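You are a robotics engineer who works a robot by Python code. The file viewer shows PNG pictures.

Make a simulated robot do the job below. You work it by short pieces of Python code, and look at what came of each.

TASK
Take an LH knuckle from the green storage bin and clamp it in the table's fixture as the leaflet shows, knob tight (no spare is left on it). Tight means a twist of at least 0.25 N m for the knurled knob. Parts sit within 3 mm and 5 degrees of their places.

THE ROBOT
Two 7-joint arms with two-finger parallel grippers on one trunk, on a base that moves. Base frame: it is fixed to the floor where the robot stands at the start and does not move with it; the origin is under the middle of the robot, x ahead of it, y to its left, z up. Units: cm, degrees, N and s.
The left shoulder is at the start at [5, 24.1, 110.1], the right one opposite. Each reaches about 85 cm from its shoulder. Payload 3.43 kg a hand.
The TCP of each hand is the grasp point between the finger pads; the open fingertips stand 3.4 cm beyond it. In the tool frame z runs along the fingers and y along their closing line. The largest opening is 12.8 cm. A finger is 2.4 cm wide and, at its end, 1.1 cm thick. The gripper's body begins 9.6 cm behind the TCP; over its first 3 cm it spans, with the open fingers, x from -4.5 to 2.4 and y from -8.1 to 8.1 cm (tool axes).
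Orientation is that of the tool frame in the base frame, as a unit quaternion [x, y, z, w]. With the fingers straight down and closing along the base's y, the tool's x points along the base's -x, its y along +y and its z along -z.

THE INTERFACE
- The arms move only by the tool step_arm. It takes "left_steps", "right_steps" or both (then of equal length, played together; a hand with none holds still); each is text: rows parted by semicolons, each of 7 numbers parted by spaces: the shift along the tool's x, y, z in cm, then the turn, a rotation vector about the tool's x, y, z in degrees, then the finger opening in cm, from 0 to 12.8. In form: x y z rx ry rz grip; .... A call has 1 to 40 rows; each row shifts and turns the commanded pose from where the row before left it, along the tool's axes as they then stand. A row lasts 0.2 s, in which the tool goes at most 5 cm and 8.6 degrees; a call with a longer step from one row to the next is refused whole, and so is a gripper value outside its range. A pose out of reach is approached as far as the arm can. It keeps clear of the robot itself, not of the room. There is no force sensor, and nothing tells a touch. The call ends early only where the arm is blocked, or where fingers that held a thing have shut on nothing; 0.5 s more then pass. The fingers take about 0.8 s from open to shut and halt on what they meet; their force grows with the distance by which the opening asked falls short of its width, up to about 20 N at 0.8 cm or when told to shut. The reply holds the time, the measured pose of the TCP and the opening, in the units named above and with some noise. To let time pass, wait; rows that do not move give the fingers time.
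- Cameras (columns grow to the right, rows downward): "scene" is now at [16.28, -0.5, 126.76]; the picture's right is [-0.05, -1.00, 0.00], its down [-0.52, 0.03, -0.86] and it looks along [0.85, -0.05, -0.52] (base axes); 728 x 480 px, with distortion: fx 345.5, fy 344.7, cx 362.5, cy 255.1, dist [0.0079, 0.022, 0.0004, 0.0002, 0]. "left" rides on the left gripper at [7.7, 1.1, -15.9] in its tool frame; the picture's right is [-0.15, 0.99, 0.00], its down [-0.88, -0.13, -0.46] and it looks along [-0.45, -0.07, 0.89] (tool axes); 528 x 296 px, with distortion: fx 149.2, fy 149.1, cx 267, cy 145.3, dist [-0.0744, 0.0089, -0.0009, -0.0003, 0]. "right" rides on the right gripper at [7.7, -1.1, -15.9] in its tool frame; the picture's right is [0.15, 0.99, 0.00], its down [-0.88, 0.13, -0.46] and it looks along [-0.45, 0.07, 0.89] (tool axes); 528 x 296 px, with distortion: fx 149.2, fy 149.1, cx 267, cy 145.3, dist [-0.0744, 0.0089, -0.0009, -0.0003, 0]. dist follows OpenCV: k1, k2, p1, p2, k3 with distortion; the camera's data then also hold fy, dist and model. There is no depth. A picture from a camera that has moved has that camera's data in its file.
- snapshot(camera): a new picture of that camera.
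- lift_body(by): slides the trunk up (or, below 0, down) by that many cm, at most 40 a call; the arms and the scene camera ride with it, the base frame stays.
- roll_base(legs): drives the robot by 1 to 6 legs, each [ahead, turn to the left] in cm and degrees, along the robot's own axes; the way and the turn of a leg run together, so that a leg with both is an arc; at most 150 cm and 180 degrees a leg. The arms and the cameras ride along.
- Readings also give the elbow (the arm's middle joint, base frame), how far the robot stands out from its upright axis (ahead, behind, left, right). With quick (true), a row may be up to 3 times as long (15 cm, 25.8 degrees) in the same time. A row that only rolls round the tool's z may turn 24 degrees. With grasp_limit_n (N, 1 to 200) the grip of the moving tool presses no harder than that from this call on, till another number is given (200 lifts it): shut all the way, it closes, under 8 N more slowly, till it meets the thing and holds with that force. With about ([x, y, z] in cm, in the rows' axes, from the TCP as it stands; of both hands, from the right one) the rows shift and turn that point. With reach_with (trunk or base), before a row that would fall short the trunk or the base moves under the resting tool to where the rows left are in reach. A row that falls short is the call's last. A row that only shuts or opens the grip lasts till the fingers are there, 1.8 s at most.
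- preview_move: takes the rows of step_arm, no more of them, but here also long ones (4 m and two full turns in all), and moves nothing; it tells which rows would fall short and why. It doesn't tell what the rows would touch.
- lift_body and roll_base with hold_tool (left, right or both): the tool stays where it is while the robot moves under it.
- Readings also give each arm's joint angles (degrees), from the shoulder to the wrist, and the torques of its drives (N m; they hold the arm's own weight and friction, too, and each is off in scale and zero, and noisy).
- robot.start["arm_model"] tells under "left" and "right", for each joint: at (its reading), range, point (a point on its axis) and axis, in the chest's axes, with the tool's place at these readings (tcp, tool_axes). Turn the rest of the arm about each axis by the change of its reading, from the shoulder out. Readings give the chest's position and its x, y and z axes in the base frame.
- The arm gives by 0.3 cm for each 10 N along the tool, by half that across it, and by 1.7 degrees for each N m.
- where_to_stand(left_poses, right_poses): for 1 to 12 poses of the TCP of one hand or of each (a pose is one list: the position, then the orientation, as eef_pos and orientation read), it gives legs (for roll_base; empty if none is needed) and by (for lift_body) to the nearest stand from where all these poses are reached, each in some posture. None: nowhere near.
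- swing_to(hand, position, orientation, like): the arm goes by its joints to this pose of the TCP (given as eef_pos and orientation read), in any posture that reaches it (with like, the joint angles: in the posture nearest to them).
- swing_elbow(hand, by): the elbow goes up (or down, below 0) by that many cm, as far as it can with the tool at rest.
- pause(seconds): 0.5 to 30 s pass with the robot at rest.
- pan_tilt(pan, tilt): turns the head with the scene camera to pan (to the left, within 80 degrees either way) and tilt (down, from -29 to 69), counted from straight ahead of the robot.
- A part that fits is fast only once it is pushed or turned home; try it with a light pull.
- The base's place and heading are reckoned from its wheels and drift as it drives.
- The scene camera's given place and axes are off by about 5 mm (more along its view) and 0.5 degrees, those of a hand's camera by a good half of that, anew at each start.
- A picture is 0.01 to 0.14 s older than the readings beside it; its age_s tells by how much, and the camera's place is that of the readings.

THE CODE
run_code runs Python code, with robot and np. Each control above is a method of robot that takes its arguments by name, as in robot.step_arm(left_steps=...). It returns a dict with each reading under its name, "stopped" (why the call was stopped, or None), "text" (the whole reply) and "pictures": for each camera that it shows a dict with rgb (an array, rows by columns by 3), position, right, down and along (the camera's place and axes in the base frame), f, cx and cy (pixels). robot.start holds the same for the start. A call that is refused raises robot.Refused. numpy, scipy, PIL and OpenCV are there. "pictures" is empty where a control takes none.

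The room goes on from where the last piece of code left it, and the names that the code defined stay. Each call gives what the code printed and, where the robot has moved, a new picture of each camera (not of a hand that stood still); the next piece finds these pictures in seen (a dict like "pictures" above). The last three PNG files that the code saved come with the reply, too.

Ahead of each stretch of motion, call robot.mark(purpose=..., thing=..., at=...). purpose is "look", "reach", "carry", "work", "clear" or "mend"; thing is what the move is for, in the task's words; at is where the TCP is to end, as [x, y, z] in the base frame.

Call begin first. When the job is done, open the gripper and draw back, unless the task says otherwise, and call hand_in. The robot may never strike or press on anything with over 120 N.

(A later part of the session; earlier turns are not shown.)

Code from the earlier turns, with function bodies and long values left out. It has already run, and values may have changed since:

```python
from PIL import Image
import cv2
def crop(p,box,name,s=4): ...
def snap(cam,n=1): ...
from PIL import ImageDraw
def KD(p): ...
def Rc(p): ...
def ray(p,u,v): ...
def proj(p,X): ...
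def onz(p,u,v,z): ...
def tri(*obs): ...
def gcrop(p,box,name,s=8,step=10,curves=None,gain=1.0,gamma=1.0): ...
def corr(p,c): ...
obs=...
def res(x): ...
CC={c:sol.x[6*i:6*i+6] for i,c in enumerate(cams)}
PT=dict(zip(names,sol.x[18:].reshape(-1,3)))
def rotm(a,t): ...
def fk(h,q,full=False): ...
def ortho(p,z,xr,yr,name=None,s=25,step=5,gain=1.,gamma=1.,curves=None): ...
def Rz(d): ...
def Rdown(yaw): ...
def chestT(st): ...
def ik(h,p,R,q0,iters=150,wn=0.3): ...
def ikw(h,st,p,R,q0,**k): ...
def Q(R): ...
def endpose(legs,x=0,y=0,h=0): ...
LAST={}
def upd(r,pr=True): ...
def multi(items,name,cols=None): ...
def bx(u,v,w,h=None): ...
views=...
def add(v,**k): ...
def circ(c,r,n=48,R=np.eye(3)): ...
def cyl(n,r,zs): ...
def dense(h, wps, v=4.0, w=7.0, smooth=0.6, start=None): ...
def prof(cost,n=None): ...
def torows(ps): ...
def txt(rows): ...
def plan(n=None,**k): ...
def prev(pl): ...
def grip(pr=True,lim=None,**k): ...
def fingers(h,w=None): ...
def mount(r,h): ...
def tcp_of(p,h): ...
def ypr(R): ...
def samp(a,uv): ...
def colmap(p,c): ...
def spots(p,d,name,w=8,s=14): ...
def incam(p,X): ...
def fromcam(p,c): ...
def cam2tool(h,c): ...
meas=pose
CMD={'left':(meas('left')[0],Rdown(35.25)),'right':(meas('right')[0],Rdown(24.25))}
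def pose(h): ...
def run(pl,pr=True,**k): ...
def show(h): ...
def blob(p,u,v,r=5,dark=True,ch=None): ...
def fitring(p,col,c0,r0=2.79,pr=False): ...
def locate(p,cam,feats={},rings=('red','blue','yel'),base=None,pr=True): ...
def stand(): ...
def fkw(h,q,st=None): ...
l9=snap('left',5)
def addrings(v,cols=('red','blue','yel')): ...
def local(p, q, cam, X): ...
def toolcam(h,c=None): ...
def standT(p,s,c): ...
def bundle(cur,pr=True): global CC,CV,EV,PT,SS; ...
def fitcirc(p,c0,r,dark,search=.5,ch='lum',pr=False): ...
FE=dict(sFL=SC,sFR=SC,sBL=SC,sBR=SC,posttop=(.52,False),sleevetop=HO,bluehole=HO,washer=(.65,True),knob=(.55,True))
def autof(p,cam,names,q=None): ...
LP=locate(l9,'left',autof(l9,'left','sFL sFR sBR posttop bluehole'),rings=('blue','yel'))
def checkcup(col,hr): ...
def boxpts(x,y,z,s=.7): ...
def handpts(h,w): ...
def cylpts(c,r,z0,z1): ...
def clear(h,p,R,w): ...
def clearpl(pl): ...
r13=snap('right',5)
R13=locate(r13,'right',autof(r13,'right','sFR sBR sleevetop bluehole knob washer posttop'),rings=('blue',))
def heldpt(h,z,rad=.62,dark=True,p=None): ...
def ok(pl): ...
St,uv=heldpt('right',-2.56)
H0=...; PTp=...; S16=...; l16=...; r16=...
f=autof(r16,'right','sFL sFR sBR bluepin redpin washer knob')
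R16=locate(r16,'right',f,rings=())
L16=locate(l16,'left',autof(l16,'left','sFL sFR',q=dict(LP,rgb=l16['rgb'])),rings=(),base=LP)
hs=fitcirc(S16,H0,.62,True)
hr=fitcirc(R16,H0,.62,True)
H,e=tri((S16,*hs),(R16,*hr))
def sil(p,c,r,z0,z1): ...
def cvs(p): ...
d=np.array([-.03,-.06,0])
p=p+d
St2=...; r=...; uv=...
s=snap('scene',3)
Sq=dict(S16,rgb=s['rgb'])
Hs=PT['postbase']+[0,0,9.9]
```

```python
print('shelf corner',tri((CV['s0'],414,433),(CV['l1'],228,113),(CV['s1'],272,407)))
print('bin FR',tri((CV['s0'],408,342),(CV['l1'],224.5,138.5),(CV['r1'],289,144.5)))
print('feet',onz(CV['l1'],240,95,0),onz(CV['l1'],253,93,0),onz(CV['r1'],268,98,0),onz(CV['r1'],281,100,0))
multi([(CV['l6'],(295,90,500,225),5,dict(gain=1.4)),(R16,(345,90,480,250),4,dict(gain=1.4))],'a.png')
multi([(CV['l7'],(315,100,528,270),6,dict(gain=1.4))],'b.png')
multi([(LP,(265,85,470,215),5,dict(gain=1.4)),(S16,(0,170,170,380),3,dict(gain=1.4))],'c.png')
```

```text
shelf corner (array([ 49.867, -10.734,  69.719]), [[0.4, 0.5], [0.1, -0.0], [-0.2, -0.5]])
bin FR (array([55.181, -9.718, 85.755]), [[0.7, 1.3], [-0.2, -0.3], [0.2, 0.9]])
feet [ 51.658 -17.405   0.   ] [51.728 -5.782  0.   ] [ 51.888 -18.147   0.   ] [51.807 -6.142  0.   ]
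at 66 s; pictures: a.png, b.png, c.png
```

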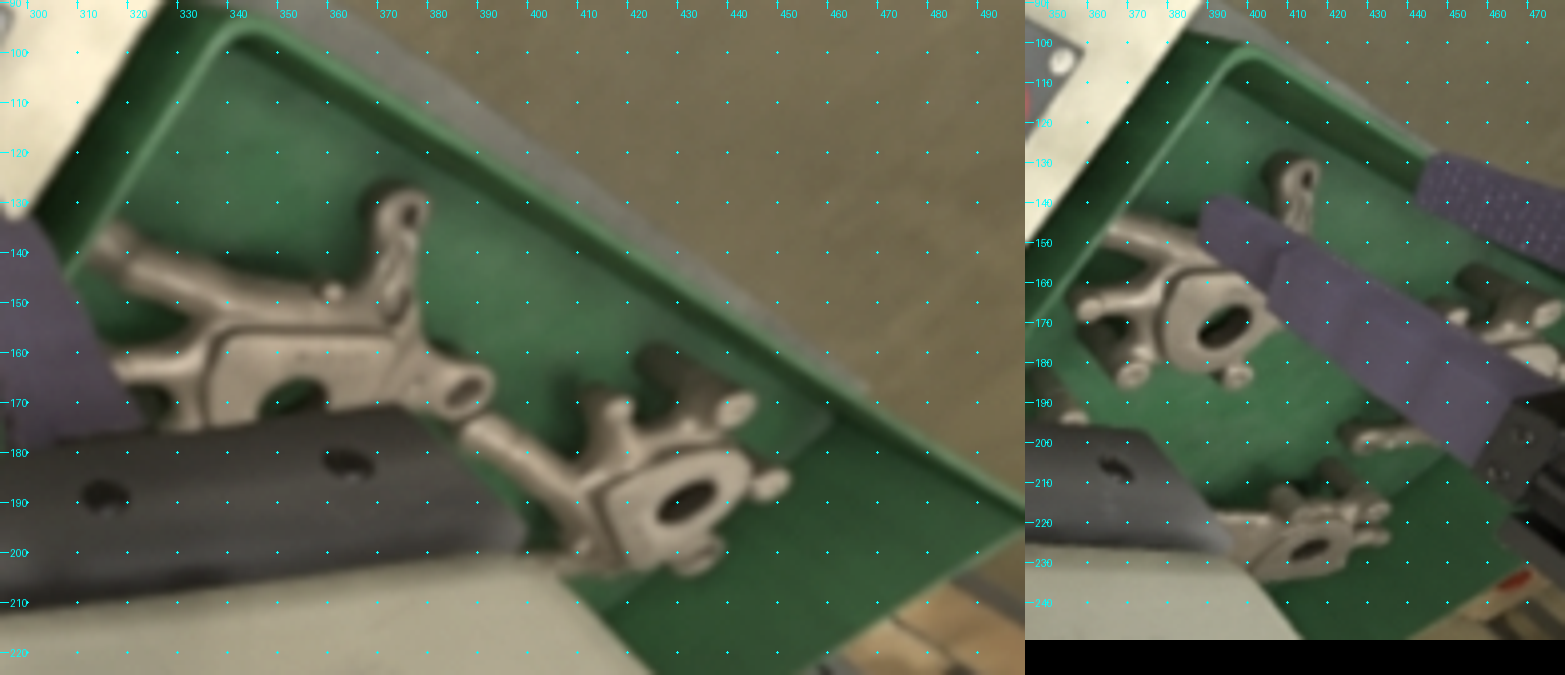

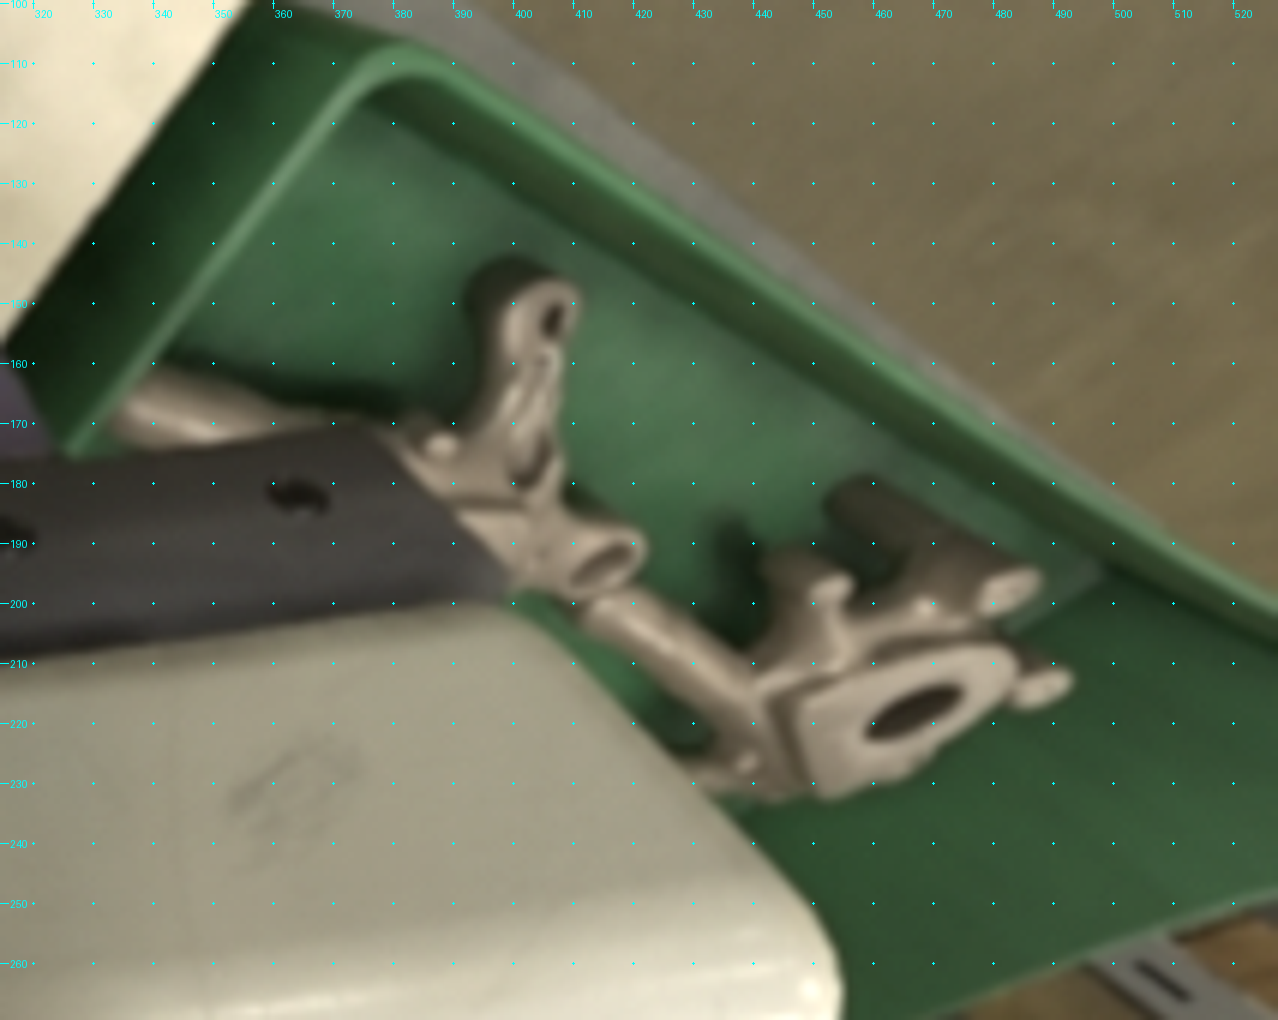

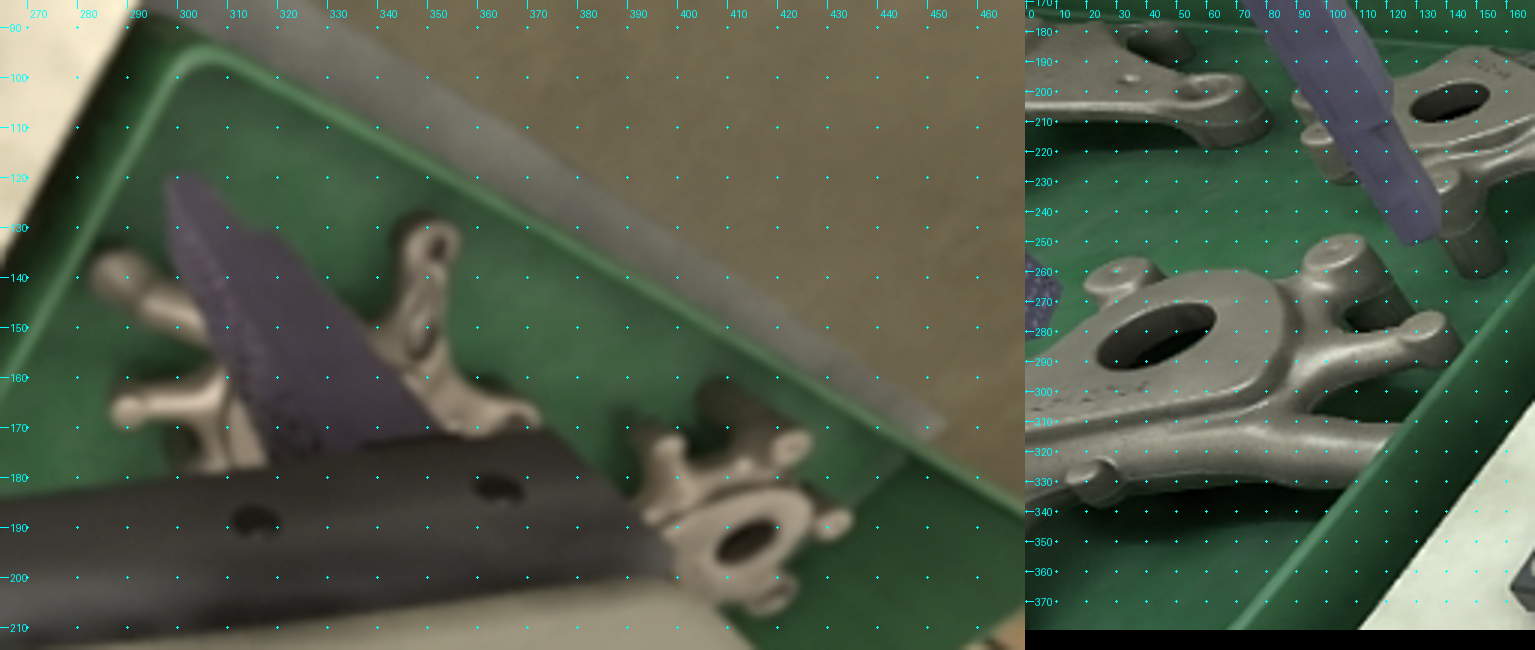

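```python
stA=stand(); stB=(27.7,-5,22,110.2)
def rebase(p,yaw,s_from,s_to):
    c0,R0=chestT(s_from); c1,R1=chestT(s_to); q=c1+R1@R0.T@(np.array(p,float)-c0); q[2]=p[2]; return q,yaw-s_from[2]+s_to[2]
for h,p in (('left',[66,26,78]),('right',[70.5,5,79])):
    q=LAST[h+'_joint angles']
    for z in (107,92,p[2]):
        q,e,mg,el=ikw(h,stB,p[:2]+[z],Rdown(95),q); print(h,z,q.round(0),round(e,2),round(mg),el.round(0))
pL,yL=rebase([66,26.5,106],95,stB,stA); pR,yR=rebase([70.5,4.5,106],95,stB,stA); print(pL,yL,pR,yR)
robot.mark(purpose="clear",thing="brass sleeve",at=pR.tolist())
r=grip(right=8,pr=False)
p,R=pose('right')
pl=plan(right=[(p+[0,0,4],Rdown(25),9),(p+[0,0,10.5],Rdown(60),11),(pR,Rdown(yR),12.8)],left=[(pL,Rdown(yL),9)]); clearpl(pl)
if ok(pl):
    r=run(pl)
    s17=snap('scene',5); r17=snap('right',5); l17=snap('left',5)
    x,y,h=LAST['robot x, y, heading']
    legs=[[0,69.5],[42,0],[6,-72]]; print(endpose(legs,x,y,h))
    robot.mark(purpose="reach",thing="LH knuckle",at=[70.5,5,79])
    r=upd(robot.roll_base(legs=legs))
    r=upd(robot.pan_tilt(pan=3,tilt=50),False)
    for h in CMD: CMD[h]=meas(h)
    s18=snap('scene',6); r18=snap('right',6); l18=snap('left',6)
```

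```text
left 107 [ 129.   28. -109.   85.  -56.   94.  -55.] 0.0 21 [ 39.  40. 127.]
left 92 [ 109.   33. -106.   97.  -74.   83.  -47.] 0.0 32 [ 41.  43. 119.]
left 78 [  88.   33. -103.   95.  -93.   76.  -44.] 0.0 39 [ 43.  43. 109.]
right 107 [ 126.   20. -102.   87.  124.  -94.   -8.] 0.0 21 [ 67. -25. 128.]
right 92 [ 109.   23. -103.   99.  106.  -82.   -0.] 0.0 33 [ 71. -25. 119.]
right 79 [  89.   23. -103.   99.   87.  -77.    3.] 0.0 38 [ 72. -24. 109.]
[ 64.619 -18.803 106.   ] 97.43257377424038 [ 70.048 -40.592 106.   ] 97.43257377424038
left {'leaf': (28.4, 13), 'sleeve': (57.1, 13), 'post': (19.3, 3), 'knob': (66.7, 9)}
right {'leaf': (22.5, 0), 'sleeve': (32.2, 0), 'post': (3.4, 0), 'knob': (42.6, 0)}
rows [14, 14] every row is in reach
left t 70.0 cmd [ 64.62 -18.8  106.  ] [97.4  0.   0. ] off [0.   0.09 0.13] [ 0.37  0.07 -0.27] w 8.89 chestz 110.15 
   q [130.5, 27.7, -113.3, 85.7, -55.1, 91.3, -56.4] tq [13.88, -0.19, 4.73, -2.05, 0.03, -0.01, 0.0]
right t 70.0 cmd [ 70.05 -40.59 106.  ] [97.4  0.   0. ] off [ 0.02 -0.03 -0.03] [0.07 0.2  0.18] w 12.79 chestz 110.15 
   q [115.3, 22.7, -87.9, 89.7, 113.9, -101.4, -3.3] tq [11.78, 0.32, 6.08, -2.65, -0.07, 0.03, 0.07]
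[27.705 -5.332 22.   ]
t 79.2 stopped stopped in leg 2: the robot was blocked (the scanner: something stands in the base's way); the commanded pose is now the measured one base [25.26, -29.23, 95.9] chest [25.46, -29.23, 110.33]
left [  6.24  16.23 106.04] ypr [168.522  -0.114   0.011] w 8.89 
   q [ 130.4   27.9 -113.2   85.8  -55.1   91.2  -56.2] tq [14.   -0.43  4.66 -2.23  0.05  0.02  0.  ]
right [ 28.62  14.31 105.99] ypr [168.522   0.      0.   ] w 12.79 
   q [ 115.3   22.7  -87.8   89.9  113.7 -101.4   -3. ] tq [12.18  0.07  6.09 -2.57 -0.06 -0.02  0.02]
at 80 s; pictures: scene, right, left
```

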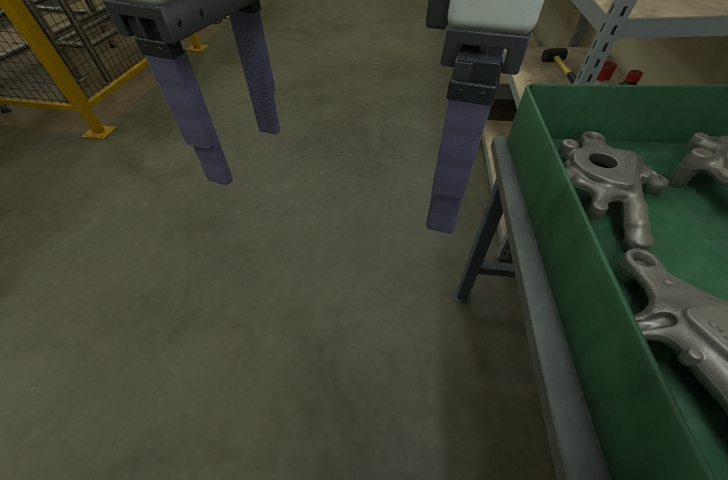

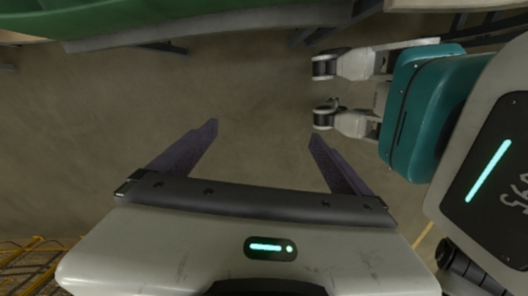

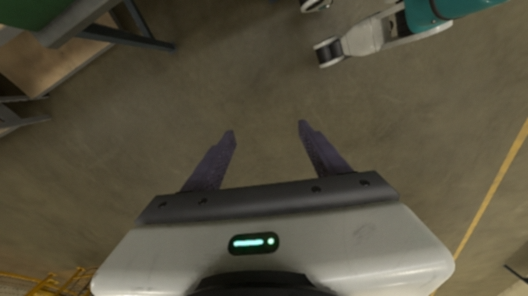

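```python
print(LAST['stands out'],LAST['robot x, y, heading'],LAST['chest position'],LAST['chest axes'])
q=corr(r18,CC['right']); ql=corr(l18,CC['left'])
grid=[np.array([[x,y,0] for y in np.arange(-70,20,2)]) for x in (30,40,50)]+[(np.array([[x,y,0] for x in np.arange(20,60,2)]),'lime') for y in (-40,-30,-20,-10)]
gcrop(q,(270,0,528,150),'a.png',6,gamma=.55,curves=grid)
gcrop(ql,(280,0,528,100),'b.png',6,gamma=.6)
gcrop(corr(r17,CC['right']),(270,0,528,150),'c.png',5,gamma=.6)
```

```text
[54.1, 28.0, 44.2, 40.2] [25.26, -29.23, 95.9] [25.46, -29.23, 110.33] [[-0.0969, 0.9953, 0.0], [-0.9953, -0.0969, 0.0], [0.0, 0.0, 1.0]]
at 80 s; pictures: a.png, b.png, c.png
```

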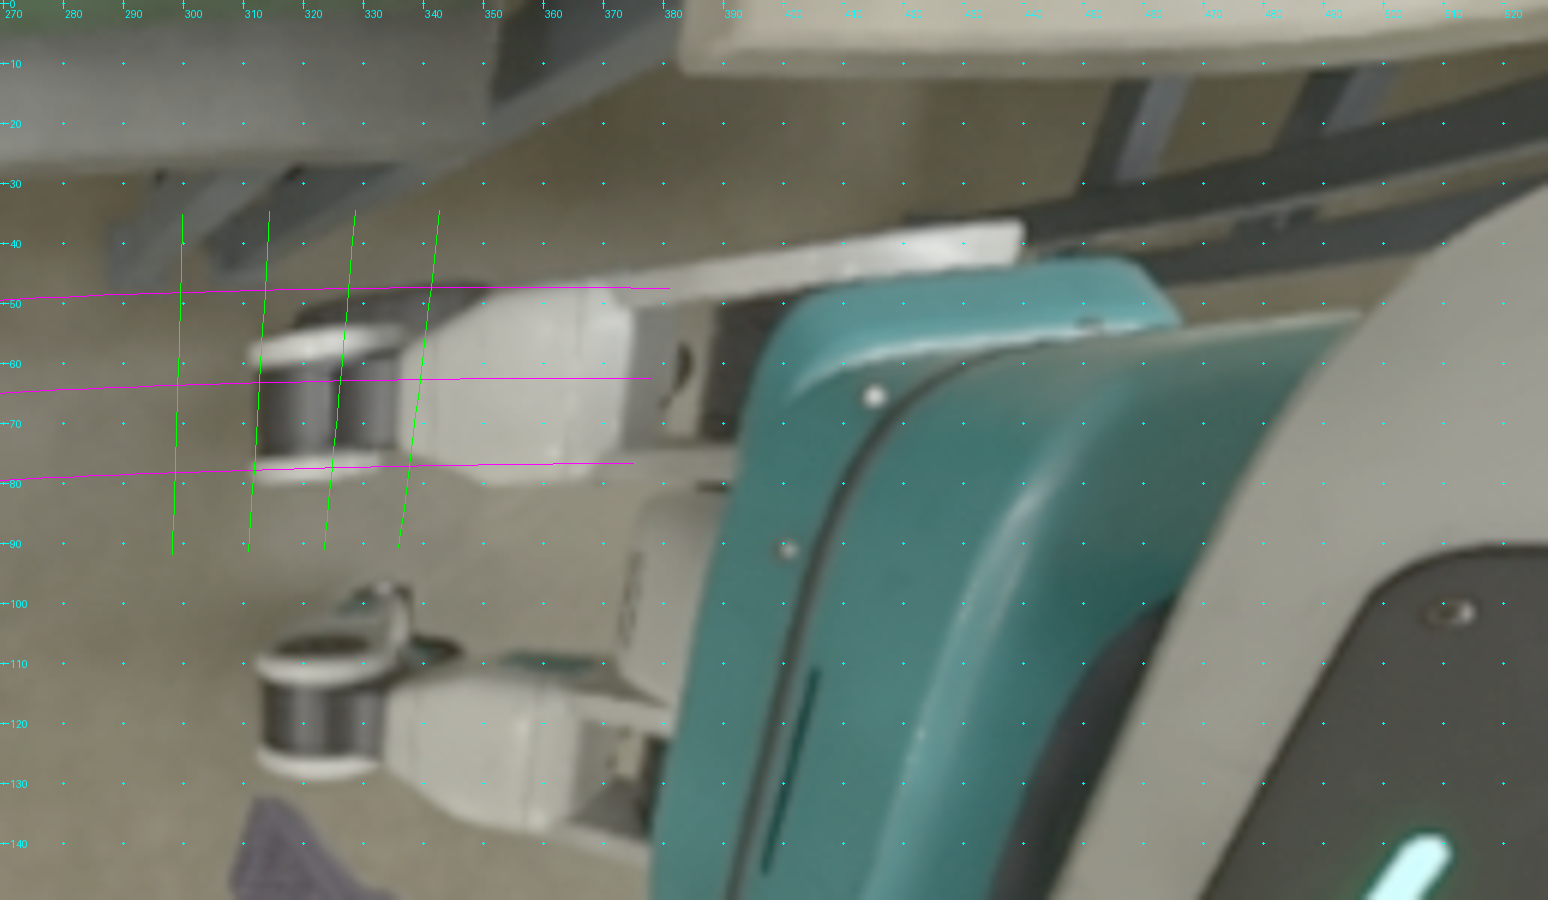

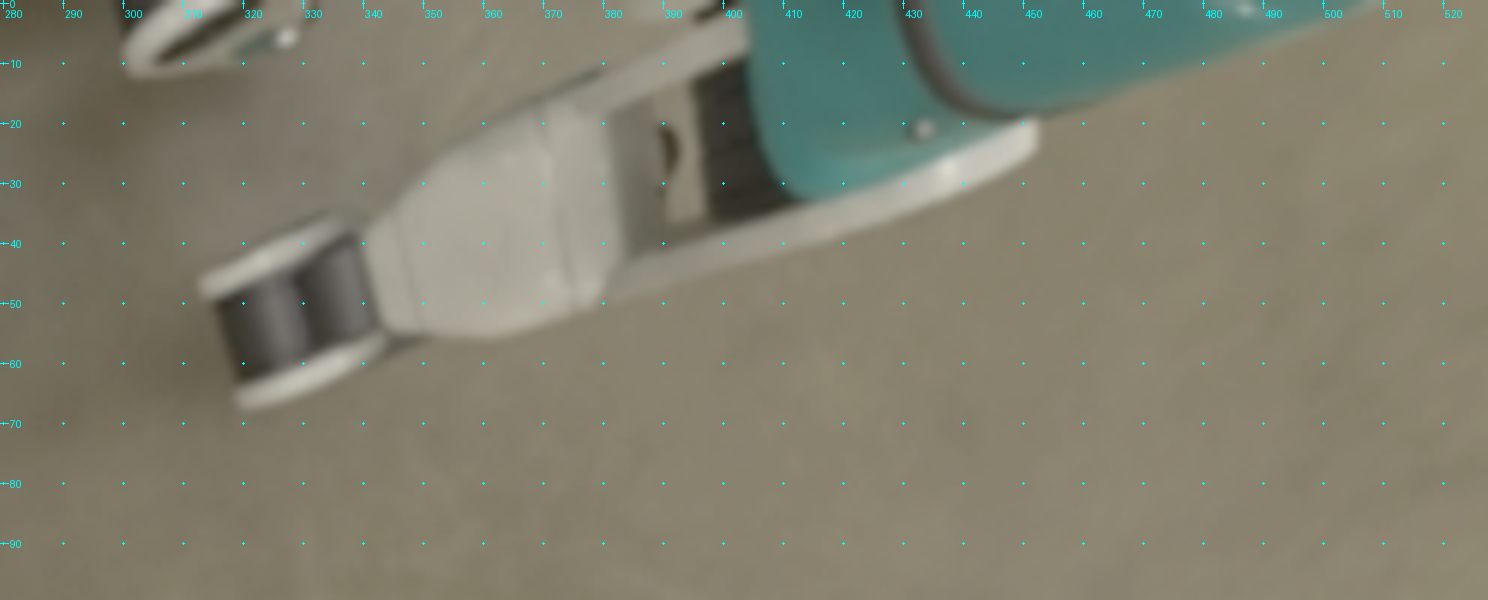

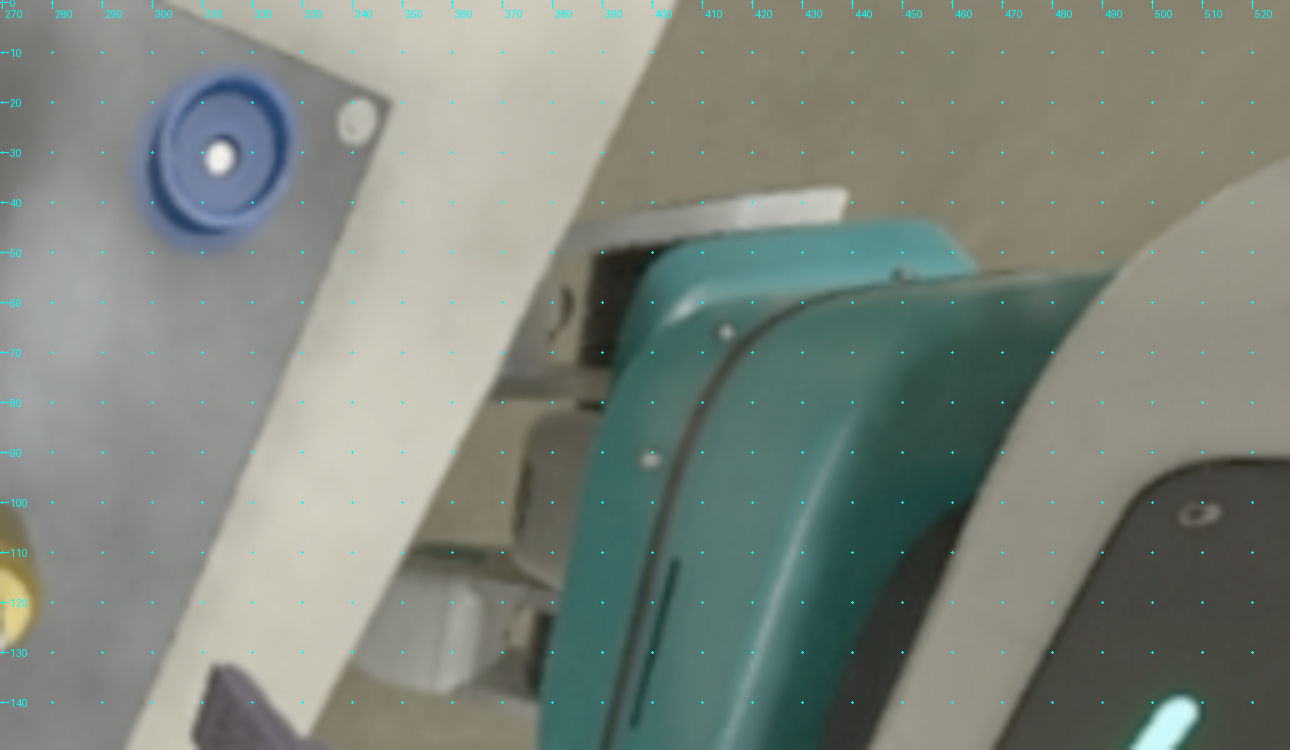

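```python
def pathclear(legs,x,y,h):
    out=[]
    for i,(a,t) in enumerate(legs):
        ds=[]
        for s in np.linspace(0.05,1,20):
            X,Y,_=endpose([[a*s,t*s]],x,y,h)
            ds.append(min(np.hypot(max(51.7-X,0),max(y0-Y,Y-y1,0)) for y0,y1 in ((-21.5,-14.5),(-9,-2.5),(-107,-99))))
        x,y,h=endpose([[a,t]],x,y,h); out.append((round(min(ds),1),np.round([x,y,h],1).tolist()))
    return out
legs=[[0,18],[17,-20],[6,-72]]; print(pathclear(legs,*LAST['robot x, y, heading']))
robot.mark(purpose="reach",thing="LH knuckle",at=[70.5,5,79])
legs=[[0,19],[20,-20],[3.5,-73]]; pc=pathclear(legs,*LAST['robot x, y, heading']); print(pc)
r=upd(robot.roll_base(legs=legs))
for h in CMD: CMD[h]=meas(h)
s19=snap('scene',6); r19=snap('right',6); l19=snap('left',6)
```

```text
[(np.float64(27.5), [25.3, -29.2, 113.9]), (np.float64(27.7), [21.2, -12.8, 93.9]), (np.float64(27.5), [24.2, -8.1, 21.9])]
[(np.float64(27.5), [25.3, -29.2, 114.9]), (np.float64(27.7), [20.1, -10.0, 94.9]), (np.float64(29.8), [21.9, -7.2, 21.9])]
t 86.3 stopped None base [21.93, -8.03, 20.6] chest [22.29, -7.71, 110.28]
left [ 61.11  22.71 106.08] ypr [93.565 -0.162 -0.005] w 8.89 
   q [ 130.4   28.  -113.1   85.9  -55.2   91.3  -56.1] tq [14.44 -0.13  4.72 -2.12  0.05 -0.05 -0.02]
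right [ 65.3    0.55 105.98] ypr [93.81  -0.078 -0.084] w 12.79 
   q [ 115.2   22.7  -87.7   90.   113.7 -101.5   -3. ] tq [12.56 -0.21  6.14 -2.81 -0.06 -0.07  0.05]
at 86 s; pictures: scene, right, left
```

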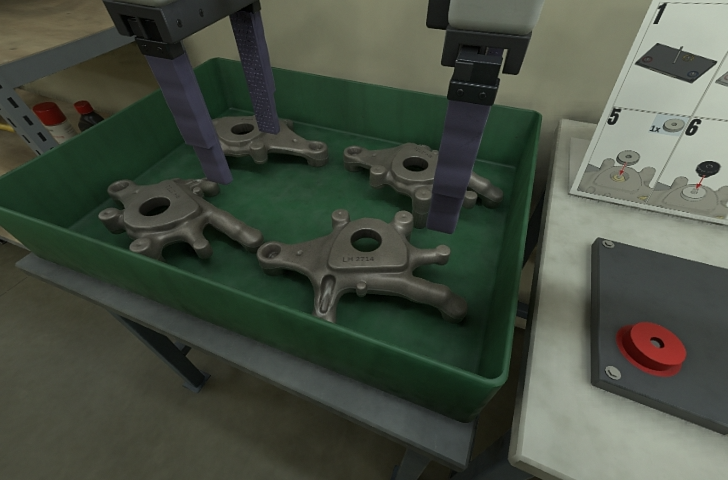

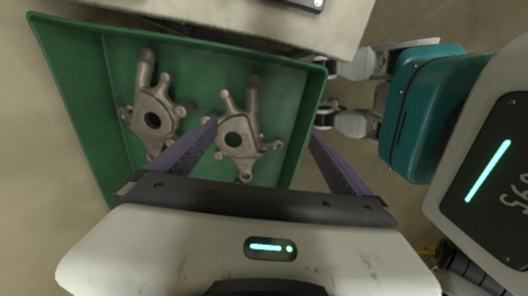

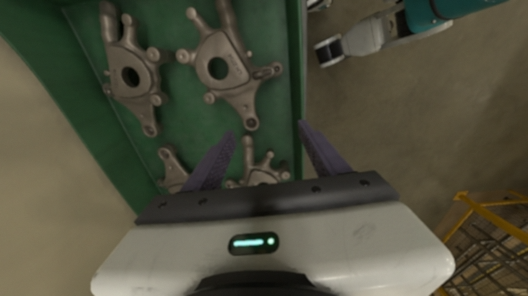

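```python
gcrop(s19,(245,195,480,335),'a.png',6,gain=1.6)
multi([(l19,(165,0,295,160),6,dict(gain=1.6)),(r19,(190,65,295,195),7,dict(gain=1.6))],'b.png')
multi([(s19,(325,130,515,230),7,dict(gain=1.7)),(s19,(90,165,280,275),7,dict(gain=1.7))],'c.png',1)
```

```text
at 86 s; pictures: a.png, b.png, c.png
```

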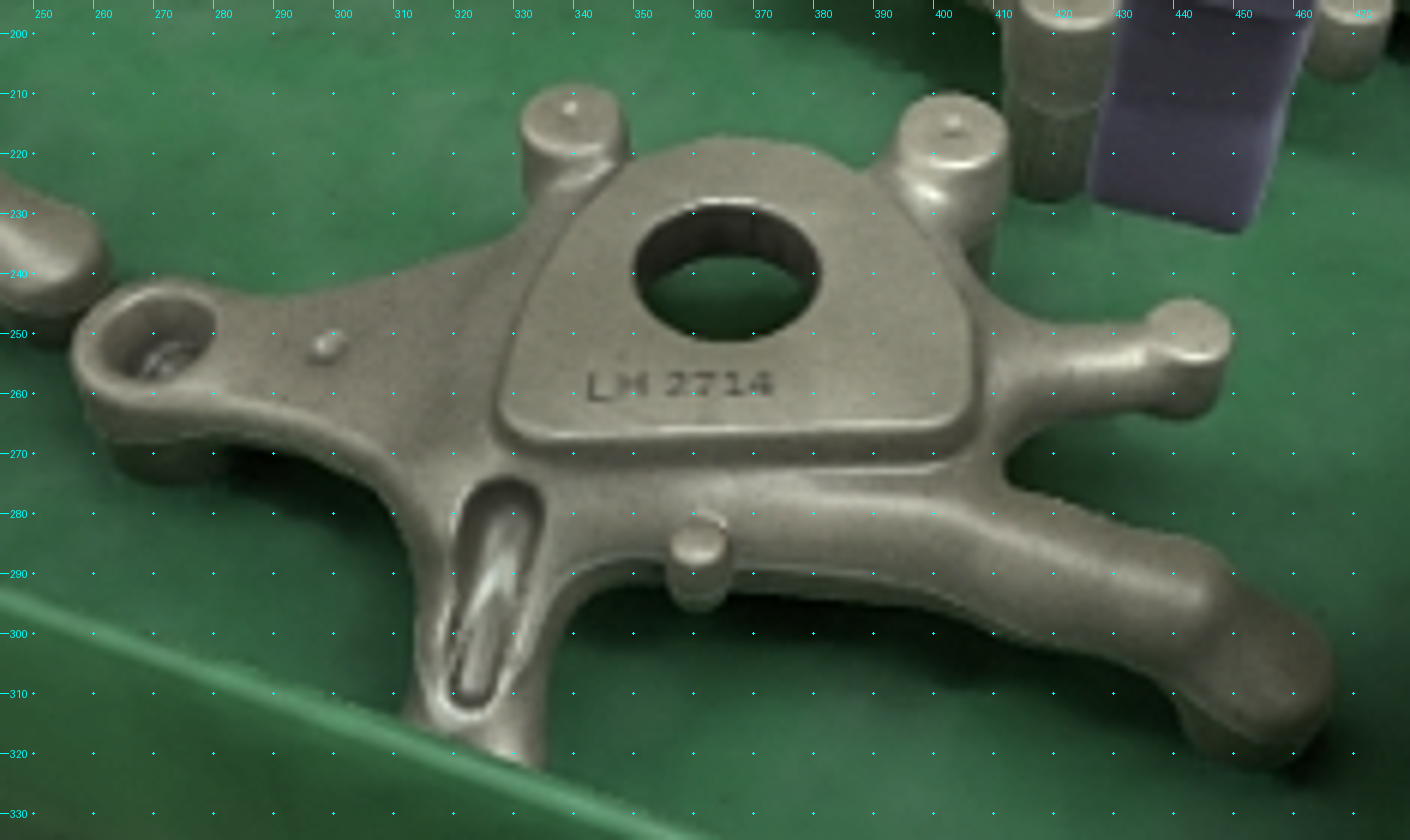

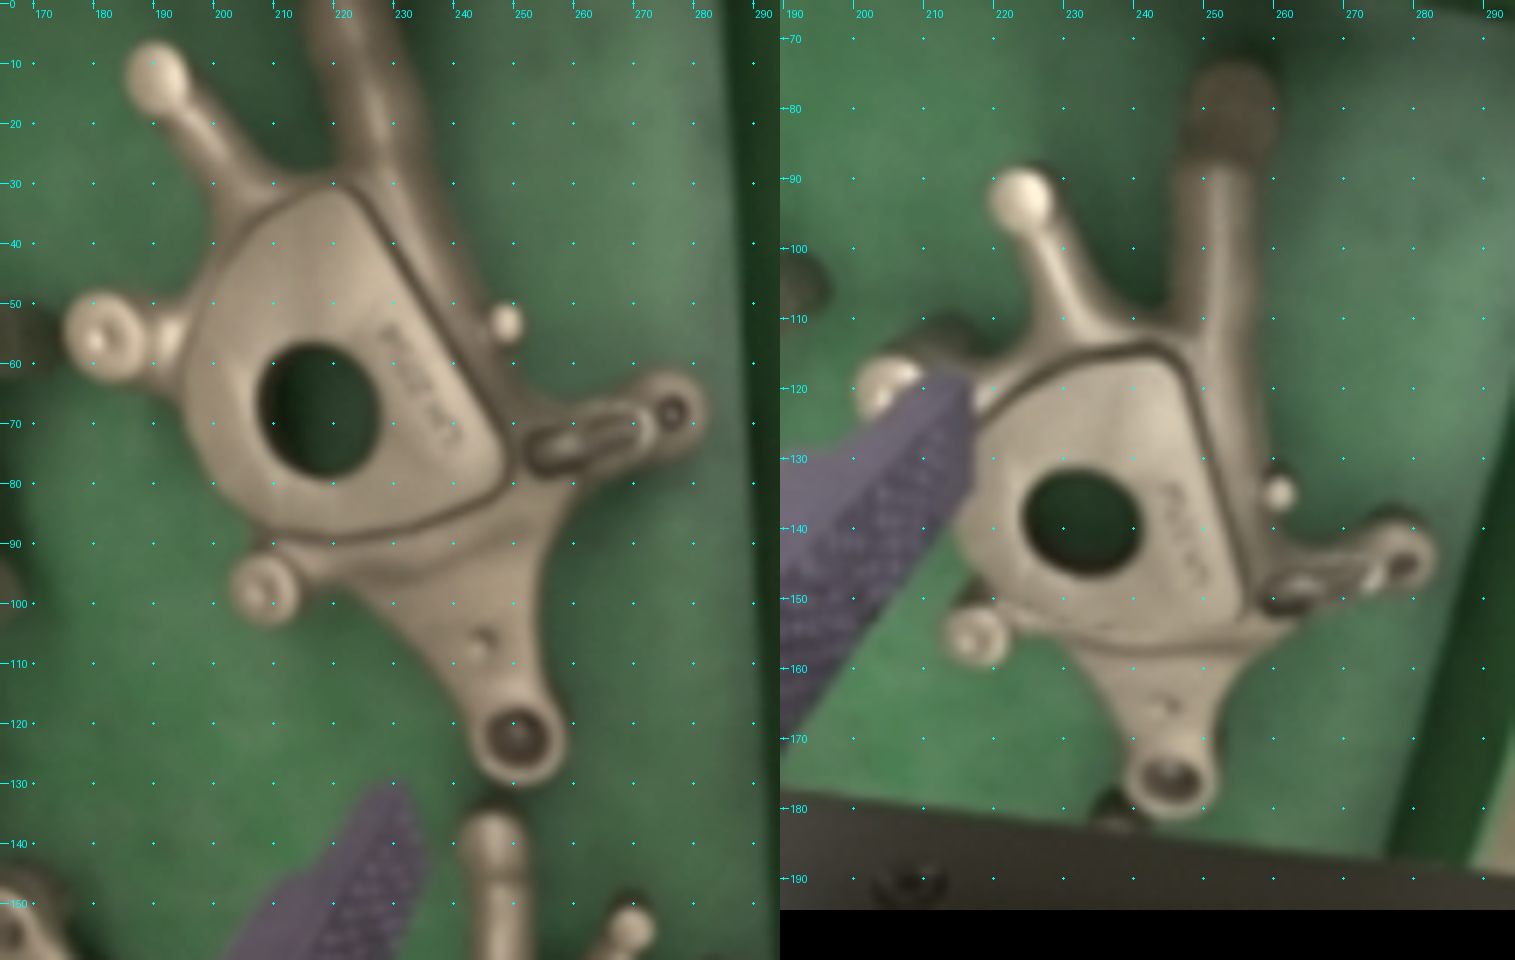

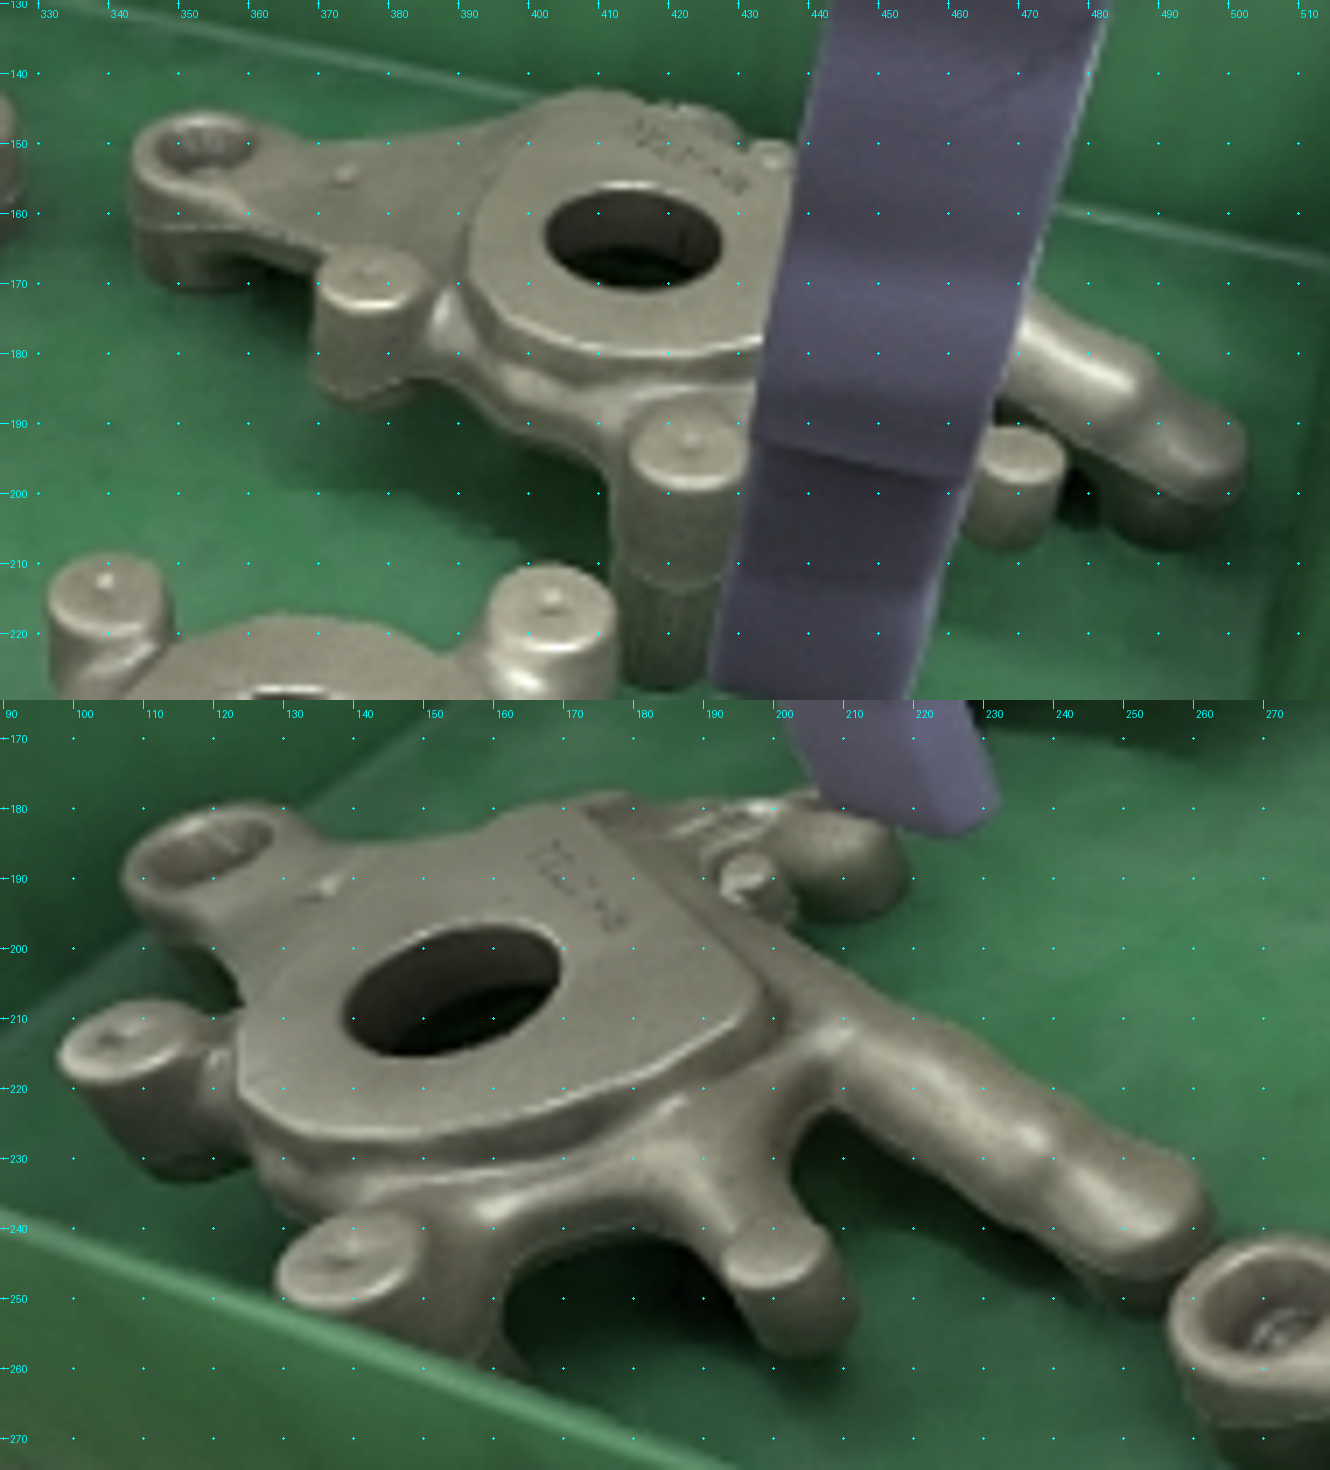

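```python
PT2={k:v.copy() for k,v in PT.items()}
views.update(s19=(s19,'scene',4),l19=(l19,'left',4),r19=(r19,'right',4),s18=(s18,'scene',3),r16=(r16,'right',2),l9=(l9,'left',2),r13=(r13,'right',2))
add('r16',**autof(r16,'right','sFL sFR sBR bluepin redpin washer knob',q=R16)); add('l9',**autof(l9,'left','sFL sFR posttop bluehole',q=LP)); CV['l9']=LP; addrings('l9',['blue','yel'])
add('r13',**autof(r13,'right','sBR sleevetop bluehole knob',q=R13)); CV['r13']=R13; addrings('r13',['blue'])
add('s19',bore=(365.7,239.3),boss1=(403.4,216.0),boss2=(339.7,214.4),boss3=(442.5,249.2),ringend=(270.2,250.6),nub=(360.9,285.2),sFL=(612.6,373),sBL=(608.8,243.8))
add('l19',bore=(217.5,68.0),boss1=(181.6,55.6),boss2=(208.4,98.0),boss3=(190.5,12.3),ringend=(250.9,122.6),nub=(249,53.4),fhole=(276.5,68.2))
add('r19',bore=(232.6,139.3),boss2=(217.4,155.8),boss3=(224,93.3),ringend=(245.4,176.2),nub=(260.9,135.1),fhole=(278.5,145.3))
add('s0',ringend=(196.5,339.3),nub=(288.7,334)); add('s1',nub=(86,146.5/1+230)); add('l1',nub=(282.6,146.3))
add('s6',bore=(43.3,281.6),boss1=(102.8,254.6),boss2=(29,261.8),boss3=(131.3,278.3),nub=(19.5,328))
add('l6',ringend=(387.5,168.2),nub=(361.3,148),fhole=(376.3,132.3)); add('l7',ringend=(414.7,193.5),nub=(388,173.5),fhole=(406.7,152.8))
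add('l9',boss3=(290,166.7),fhole=(352,133.8)); add('r16',bore=(394.3,171),boss1=(371.5,183),boss2=(397.7,183.5),boss3=(360.7,166.7),fhole=(414.7,134))
obs['boss1']=[o for o in obs['boss1'] if o[0]!='l1']; obs['boss3']=[o for o in obs['boss3'] if o[0]!='l1']
gcrop(s18,(600,230,728,420),'a.png',6,gain=1.5)
spots(s19,dict(sFL=(612.6,373),sBL=(608.8,243.8)),'b.png',w=12)
del views['s18']
bundle(4,pr='bore boss1 boss2 boss3 ringend nub fhole sFL sBL postbase redring bluering yelring'.split())
```

```text
['sFL', 'sFR', 'sBR', 'bluepin', 'redpin', 'washer', 'knob']
['sFL', 'sFR', 'posttop', 'bluehole']
blue [ 65.523 -57.558  86.689] r 2.784 72 0.01
yel [ 77.895 -45.032  86.689] r 2.767 72 0.015
['sBR', 'sleevetop', 'bluehole', 'knob']
blue [ 65.495 -57.547  86.689] r 2.79 72 0.008
cost 99.88253074759965 347 
 {'scene': array([ 0.023,  0.052, -0.334, -0.001, -0.096,  0.53 ]), 'right': array([ 0.251, -0.143,  0.316,  0.131,  0.264, -0.193]), 'left': array([ 0.256, -0.173,  0.036, -0.08 , -0.196,  0.152])} 
 {0: array([-1.353, -0.436,  0.019, -0.062, -0.023,  0.067]), 1: array([-0.906, -0.275,  0.059, -0.009,  0.118,  0.571]), 2: array([-0.812, -0.667,  0.041,  0.015,  0.126, -0.074]), 4: array([ 0.   ,  0.   , -0.   , -0.185,  0.298, -0.   ])}
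redring [ 64.435 -24.561  86.694] [0.132 0.128 0.193] []
sFL [ 59.821 -20.953  86.853] [0.123 0.125 0.195] []
sBL [ 80.202 -21.001  86.842] [0.142 0.133 0.194] []
bluering [ 64.67  -58.215  86.694] [0.211 0.164 0.193] []
yelring [ 77.1   -45.723  86.695] [0.183 0.151 0.193] []
bore [72.309 13.33  81.04 ] [0.117 0.12  0.208] []
boss1 [80.72   9.425 80.396] [0.133 0.125 0.21 ] []
boss2 [76.402 20.205 80.77 ] [0.133 0.136 0.214] []
boss3 [76.477  0.822 79.534] [0.119 0.118 0.208] []
postbase [ 69.052 -41.208  86.685] [0.175 0.149 0.196] []
ringend [66.472 29.426 77.09 ] [0.133 0.154 0.232] []
nub [64.277 10.724 79.501] [0.106 0.114 0.209] []
fhole [57.44  14.726 75.957] [0.112 0.14  0.239] []
at 86 s; pictures: a.png, b.png
```

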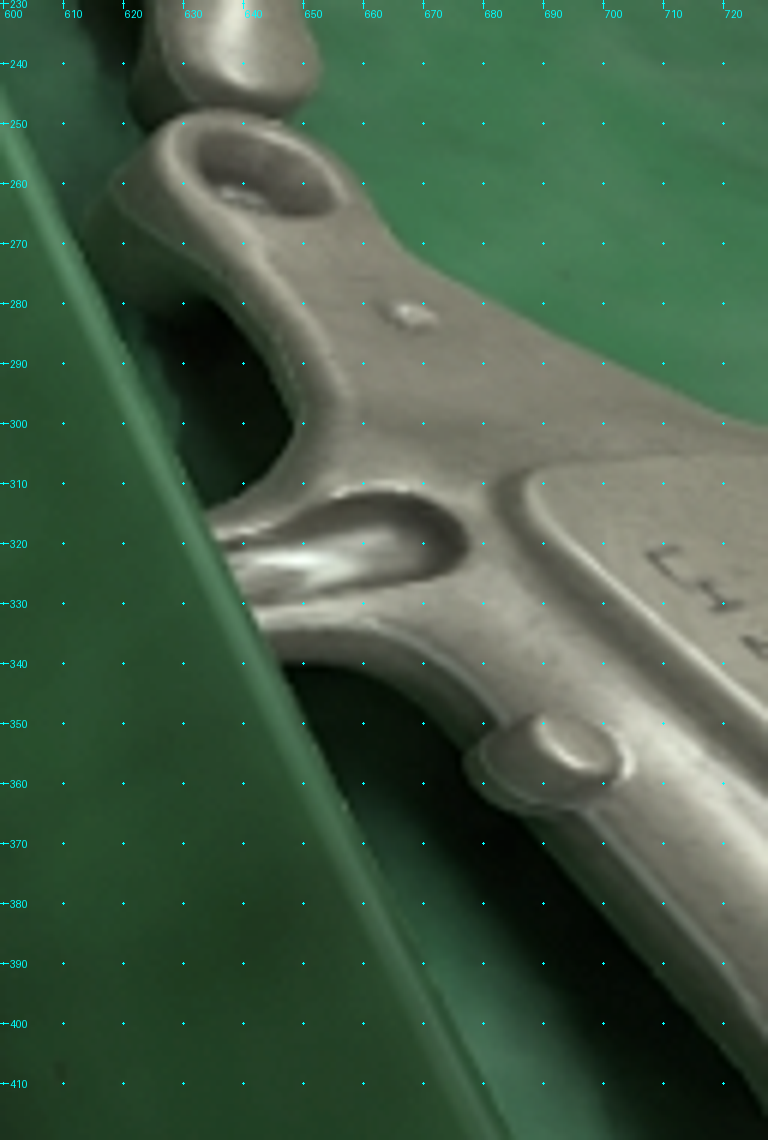

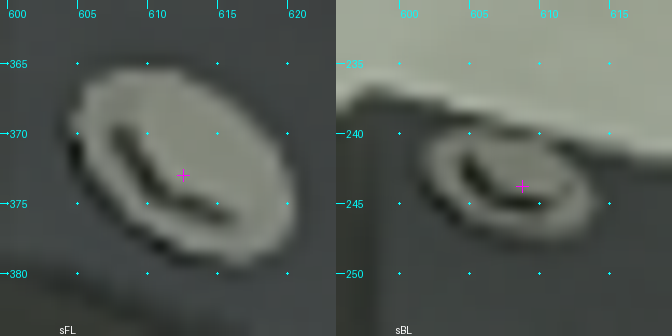

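```python
views['s18']=(s18,'scene',3); add('s18',ringend=(643,258),nub=(695.3,353.3),pimple=(667.7,281.7)); add('s19',pimple=(298.8,252.3),sBL=(607.9,243.4),sFL=(612.5,372.4)); add('l19',pimple=(245,106.5)); add('s0',pimple=(224.5,331.7))
bundle(4,pr='bore boss1 ringend nub pimple'.split())
print('rim',onz(CV['s19'],250,295.5,85.7),onz(CV['s19'],355,333,85.7),onz(CV['s19'],497,384,85.7),onz(CV['s19'],540,114,85.7))
print('floor corner',tri((CV['s19'],481,375),(CV['l6'],336,101.5),(CV['l7'],374,117)))
gx=np.arange(54,86,.2); gy=np.arange(-8,32.2,.2); gz=np.arange(69.5,81.2,.2)
G=np.stack(np.meshgrid(gx,gy,gz,indexing='ij'),-1); X=G.reshape(-1,3); votes=np.zeros(len(X))
ims=[]
for v in 's0 s1 s6 s18 s19 l19 r19 l1 r1 l6 l7 l9 r16'.split():
    p=CV[v]; a=p['rgb'].astype(float); gr=(a[...,1]-a[...,0])/(a[...,1]+a[...,0]+8)
    o=p['position']; t=(86-o[2])/(X[:,2]-o[2]); W=o+(X-o)*t[:,None]
    uv=proj(p,X); vis=(W[:,0]>55.3)&(W[:,1]>-8.8)&(uv[:,0]>0)&(uv[:,1]>0)&(uv[:,0]<a.shape[1]-1)&(uv[:,1]<a.shape[0]-1)
    votes+=vis&(samp(gr,uv)>.11)
V=(votes==0).reshape(G.shape[:3])
top=np.where(V,G[...,2],0).max(2); bot=np.where(V,G[...,2],99).min(2)
def mapim(M,lo,hi,mask):
    a=cv2.applyColorMap(np.clip((M-lo)/(hi-lo)*255,0,255).astype(np.uint8),cv2.COLORMAP_JET)[...,::-1]*mask[...,None]
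    return Image.fromarray(a[::-1,::-1].astype(np.uint8)).resize((M.shape[1]*3,M.shape[0]*3),0)
o=Image.new('RGB',(1210,480)); o.paste(mapim(top,70,82,V.any(2)),(0,0)); o.paste(mapim(bot,70,82,V.any(2)),(605,0)); o.save('a.png')
sl=[]
for y in (0,2,4,5,6,22,24,26,27,29.4):
    a=V[:,np.argmin(abs(gy-y)),:].T[::-1]*200; im=Image.fromarray(a.astype(np.uint8)).convert('RGB').resize((a.shape[1]*4,a.shape[0]*4),0); d=ImageDraw.Draw(im); d.text((3,3),'y=%g'%y,fill='yellow')
    for x in range(56,86,2):
        d.text(((x-54)*20-4,im.height-10),str(x),fill='cyan')
        for z in range(70,82,2): d.point(((x-54)*20+2,(gz[-1]-z)*20+2),fill='red')
    for z in range(72,82,2): d.text((3,(gz[-1]-z)*20-3),str(z),fill='cyan')
    sl.append(im)
o=Image.new('RGB',(sl[0].width*2,(sl[0].height+6)*5),'blue')
for i,im in enumerate(sl): o.paste(im,(i//5*im.width,i%5*(im.height+6)))
o.save('b.png')
ortho(CV['l19'],77.5,(54,86),(-8,36),'c.png',s=30,step=2,gain=1.6)
Xs=G[V]; print('vol',len(Xs)*.008,'com',Xs.mean(0)); Xs=Xs[Xs[:,2]>75]; print(len(Xs)*.008,Xs.mean(0))
```

```text
cost 102.44241961911145 356 
 {'scene': array([ 0.017,  0.059, -0.342,  0.002, -0.085,  0.526]), 'right': array([ 0.254, -0.145,  0.309,  0.136,  0.256, -0.197]), 'left': array([ 0.257, -0.179,  0.037, -0.082, -0.201,  0.149])} 
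 {0: array([-1.201, -0.435, -0.002, -0.06 , -0.032,  0.161]), 1: array([-0.771, -0.274,  0.052, -0.005,  0.11 ,  0.668]), 2: array([-0.676, -0.657,  0.026,  0.024,  0.123,  0.023]), 3: array([-0.855, -0.998, -0.038, -0.053, -0.035, -1.038]), 4: array([ 0.   ,  0.   , -0.   , -0.172,  0.263,  0.   ])}
bore [72.338 13.329 81.035] [0.116 0.12  0.207] []
boss1 [80.75   9.43  80.399] [0.132 0.125 0.209] []
ringend [66.478 29.448 77.069] [0.132 0.154 0.228] []
nub [64.31  10.718 79.494] [0.105 0.114 0.208] []
pimple [67.533 24.047 77.884] [0.148 0.148 0.243] []
rim [53.121 21.806 85.7  ] [53.608  6.774 85.7  ] [ 54.17  -10.116  85.7  ] [117.063  -8.738  85.7  ]
floor corner (array([55.555, -8.611, 84.089]), [[0.8, -2.3], [2.8, -1.0], [-3.8, -0.2]])
vol 3070.192 com [70.316 14.634 75.983]
1953.688 [69.998 13.382 77.914]
at 86 s; pictures: a.png, b.png, c.png
```

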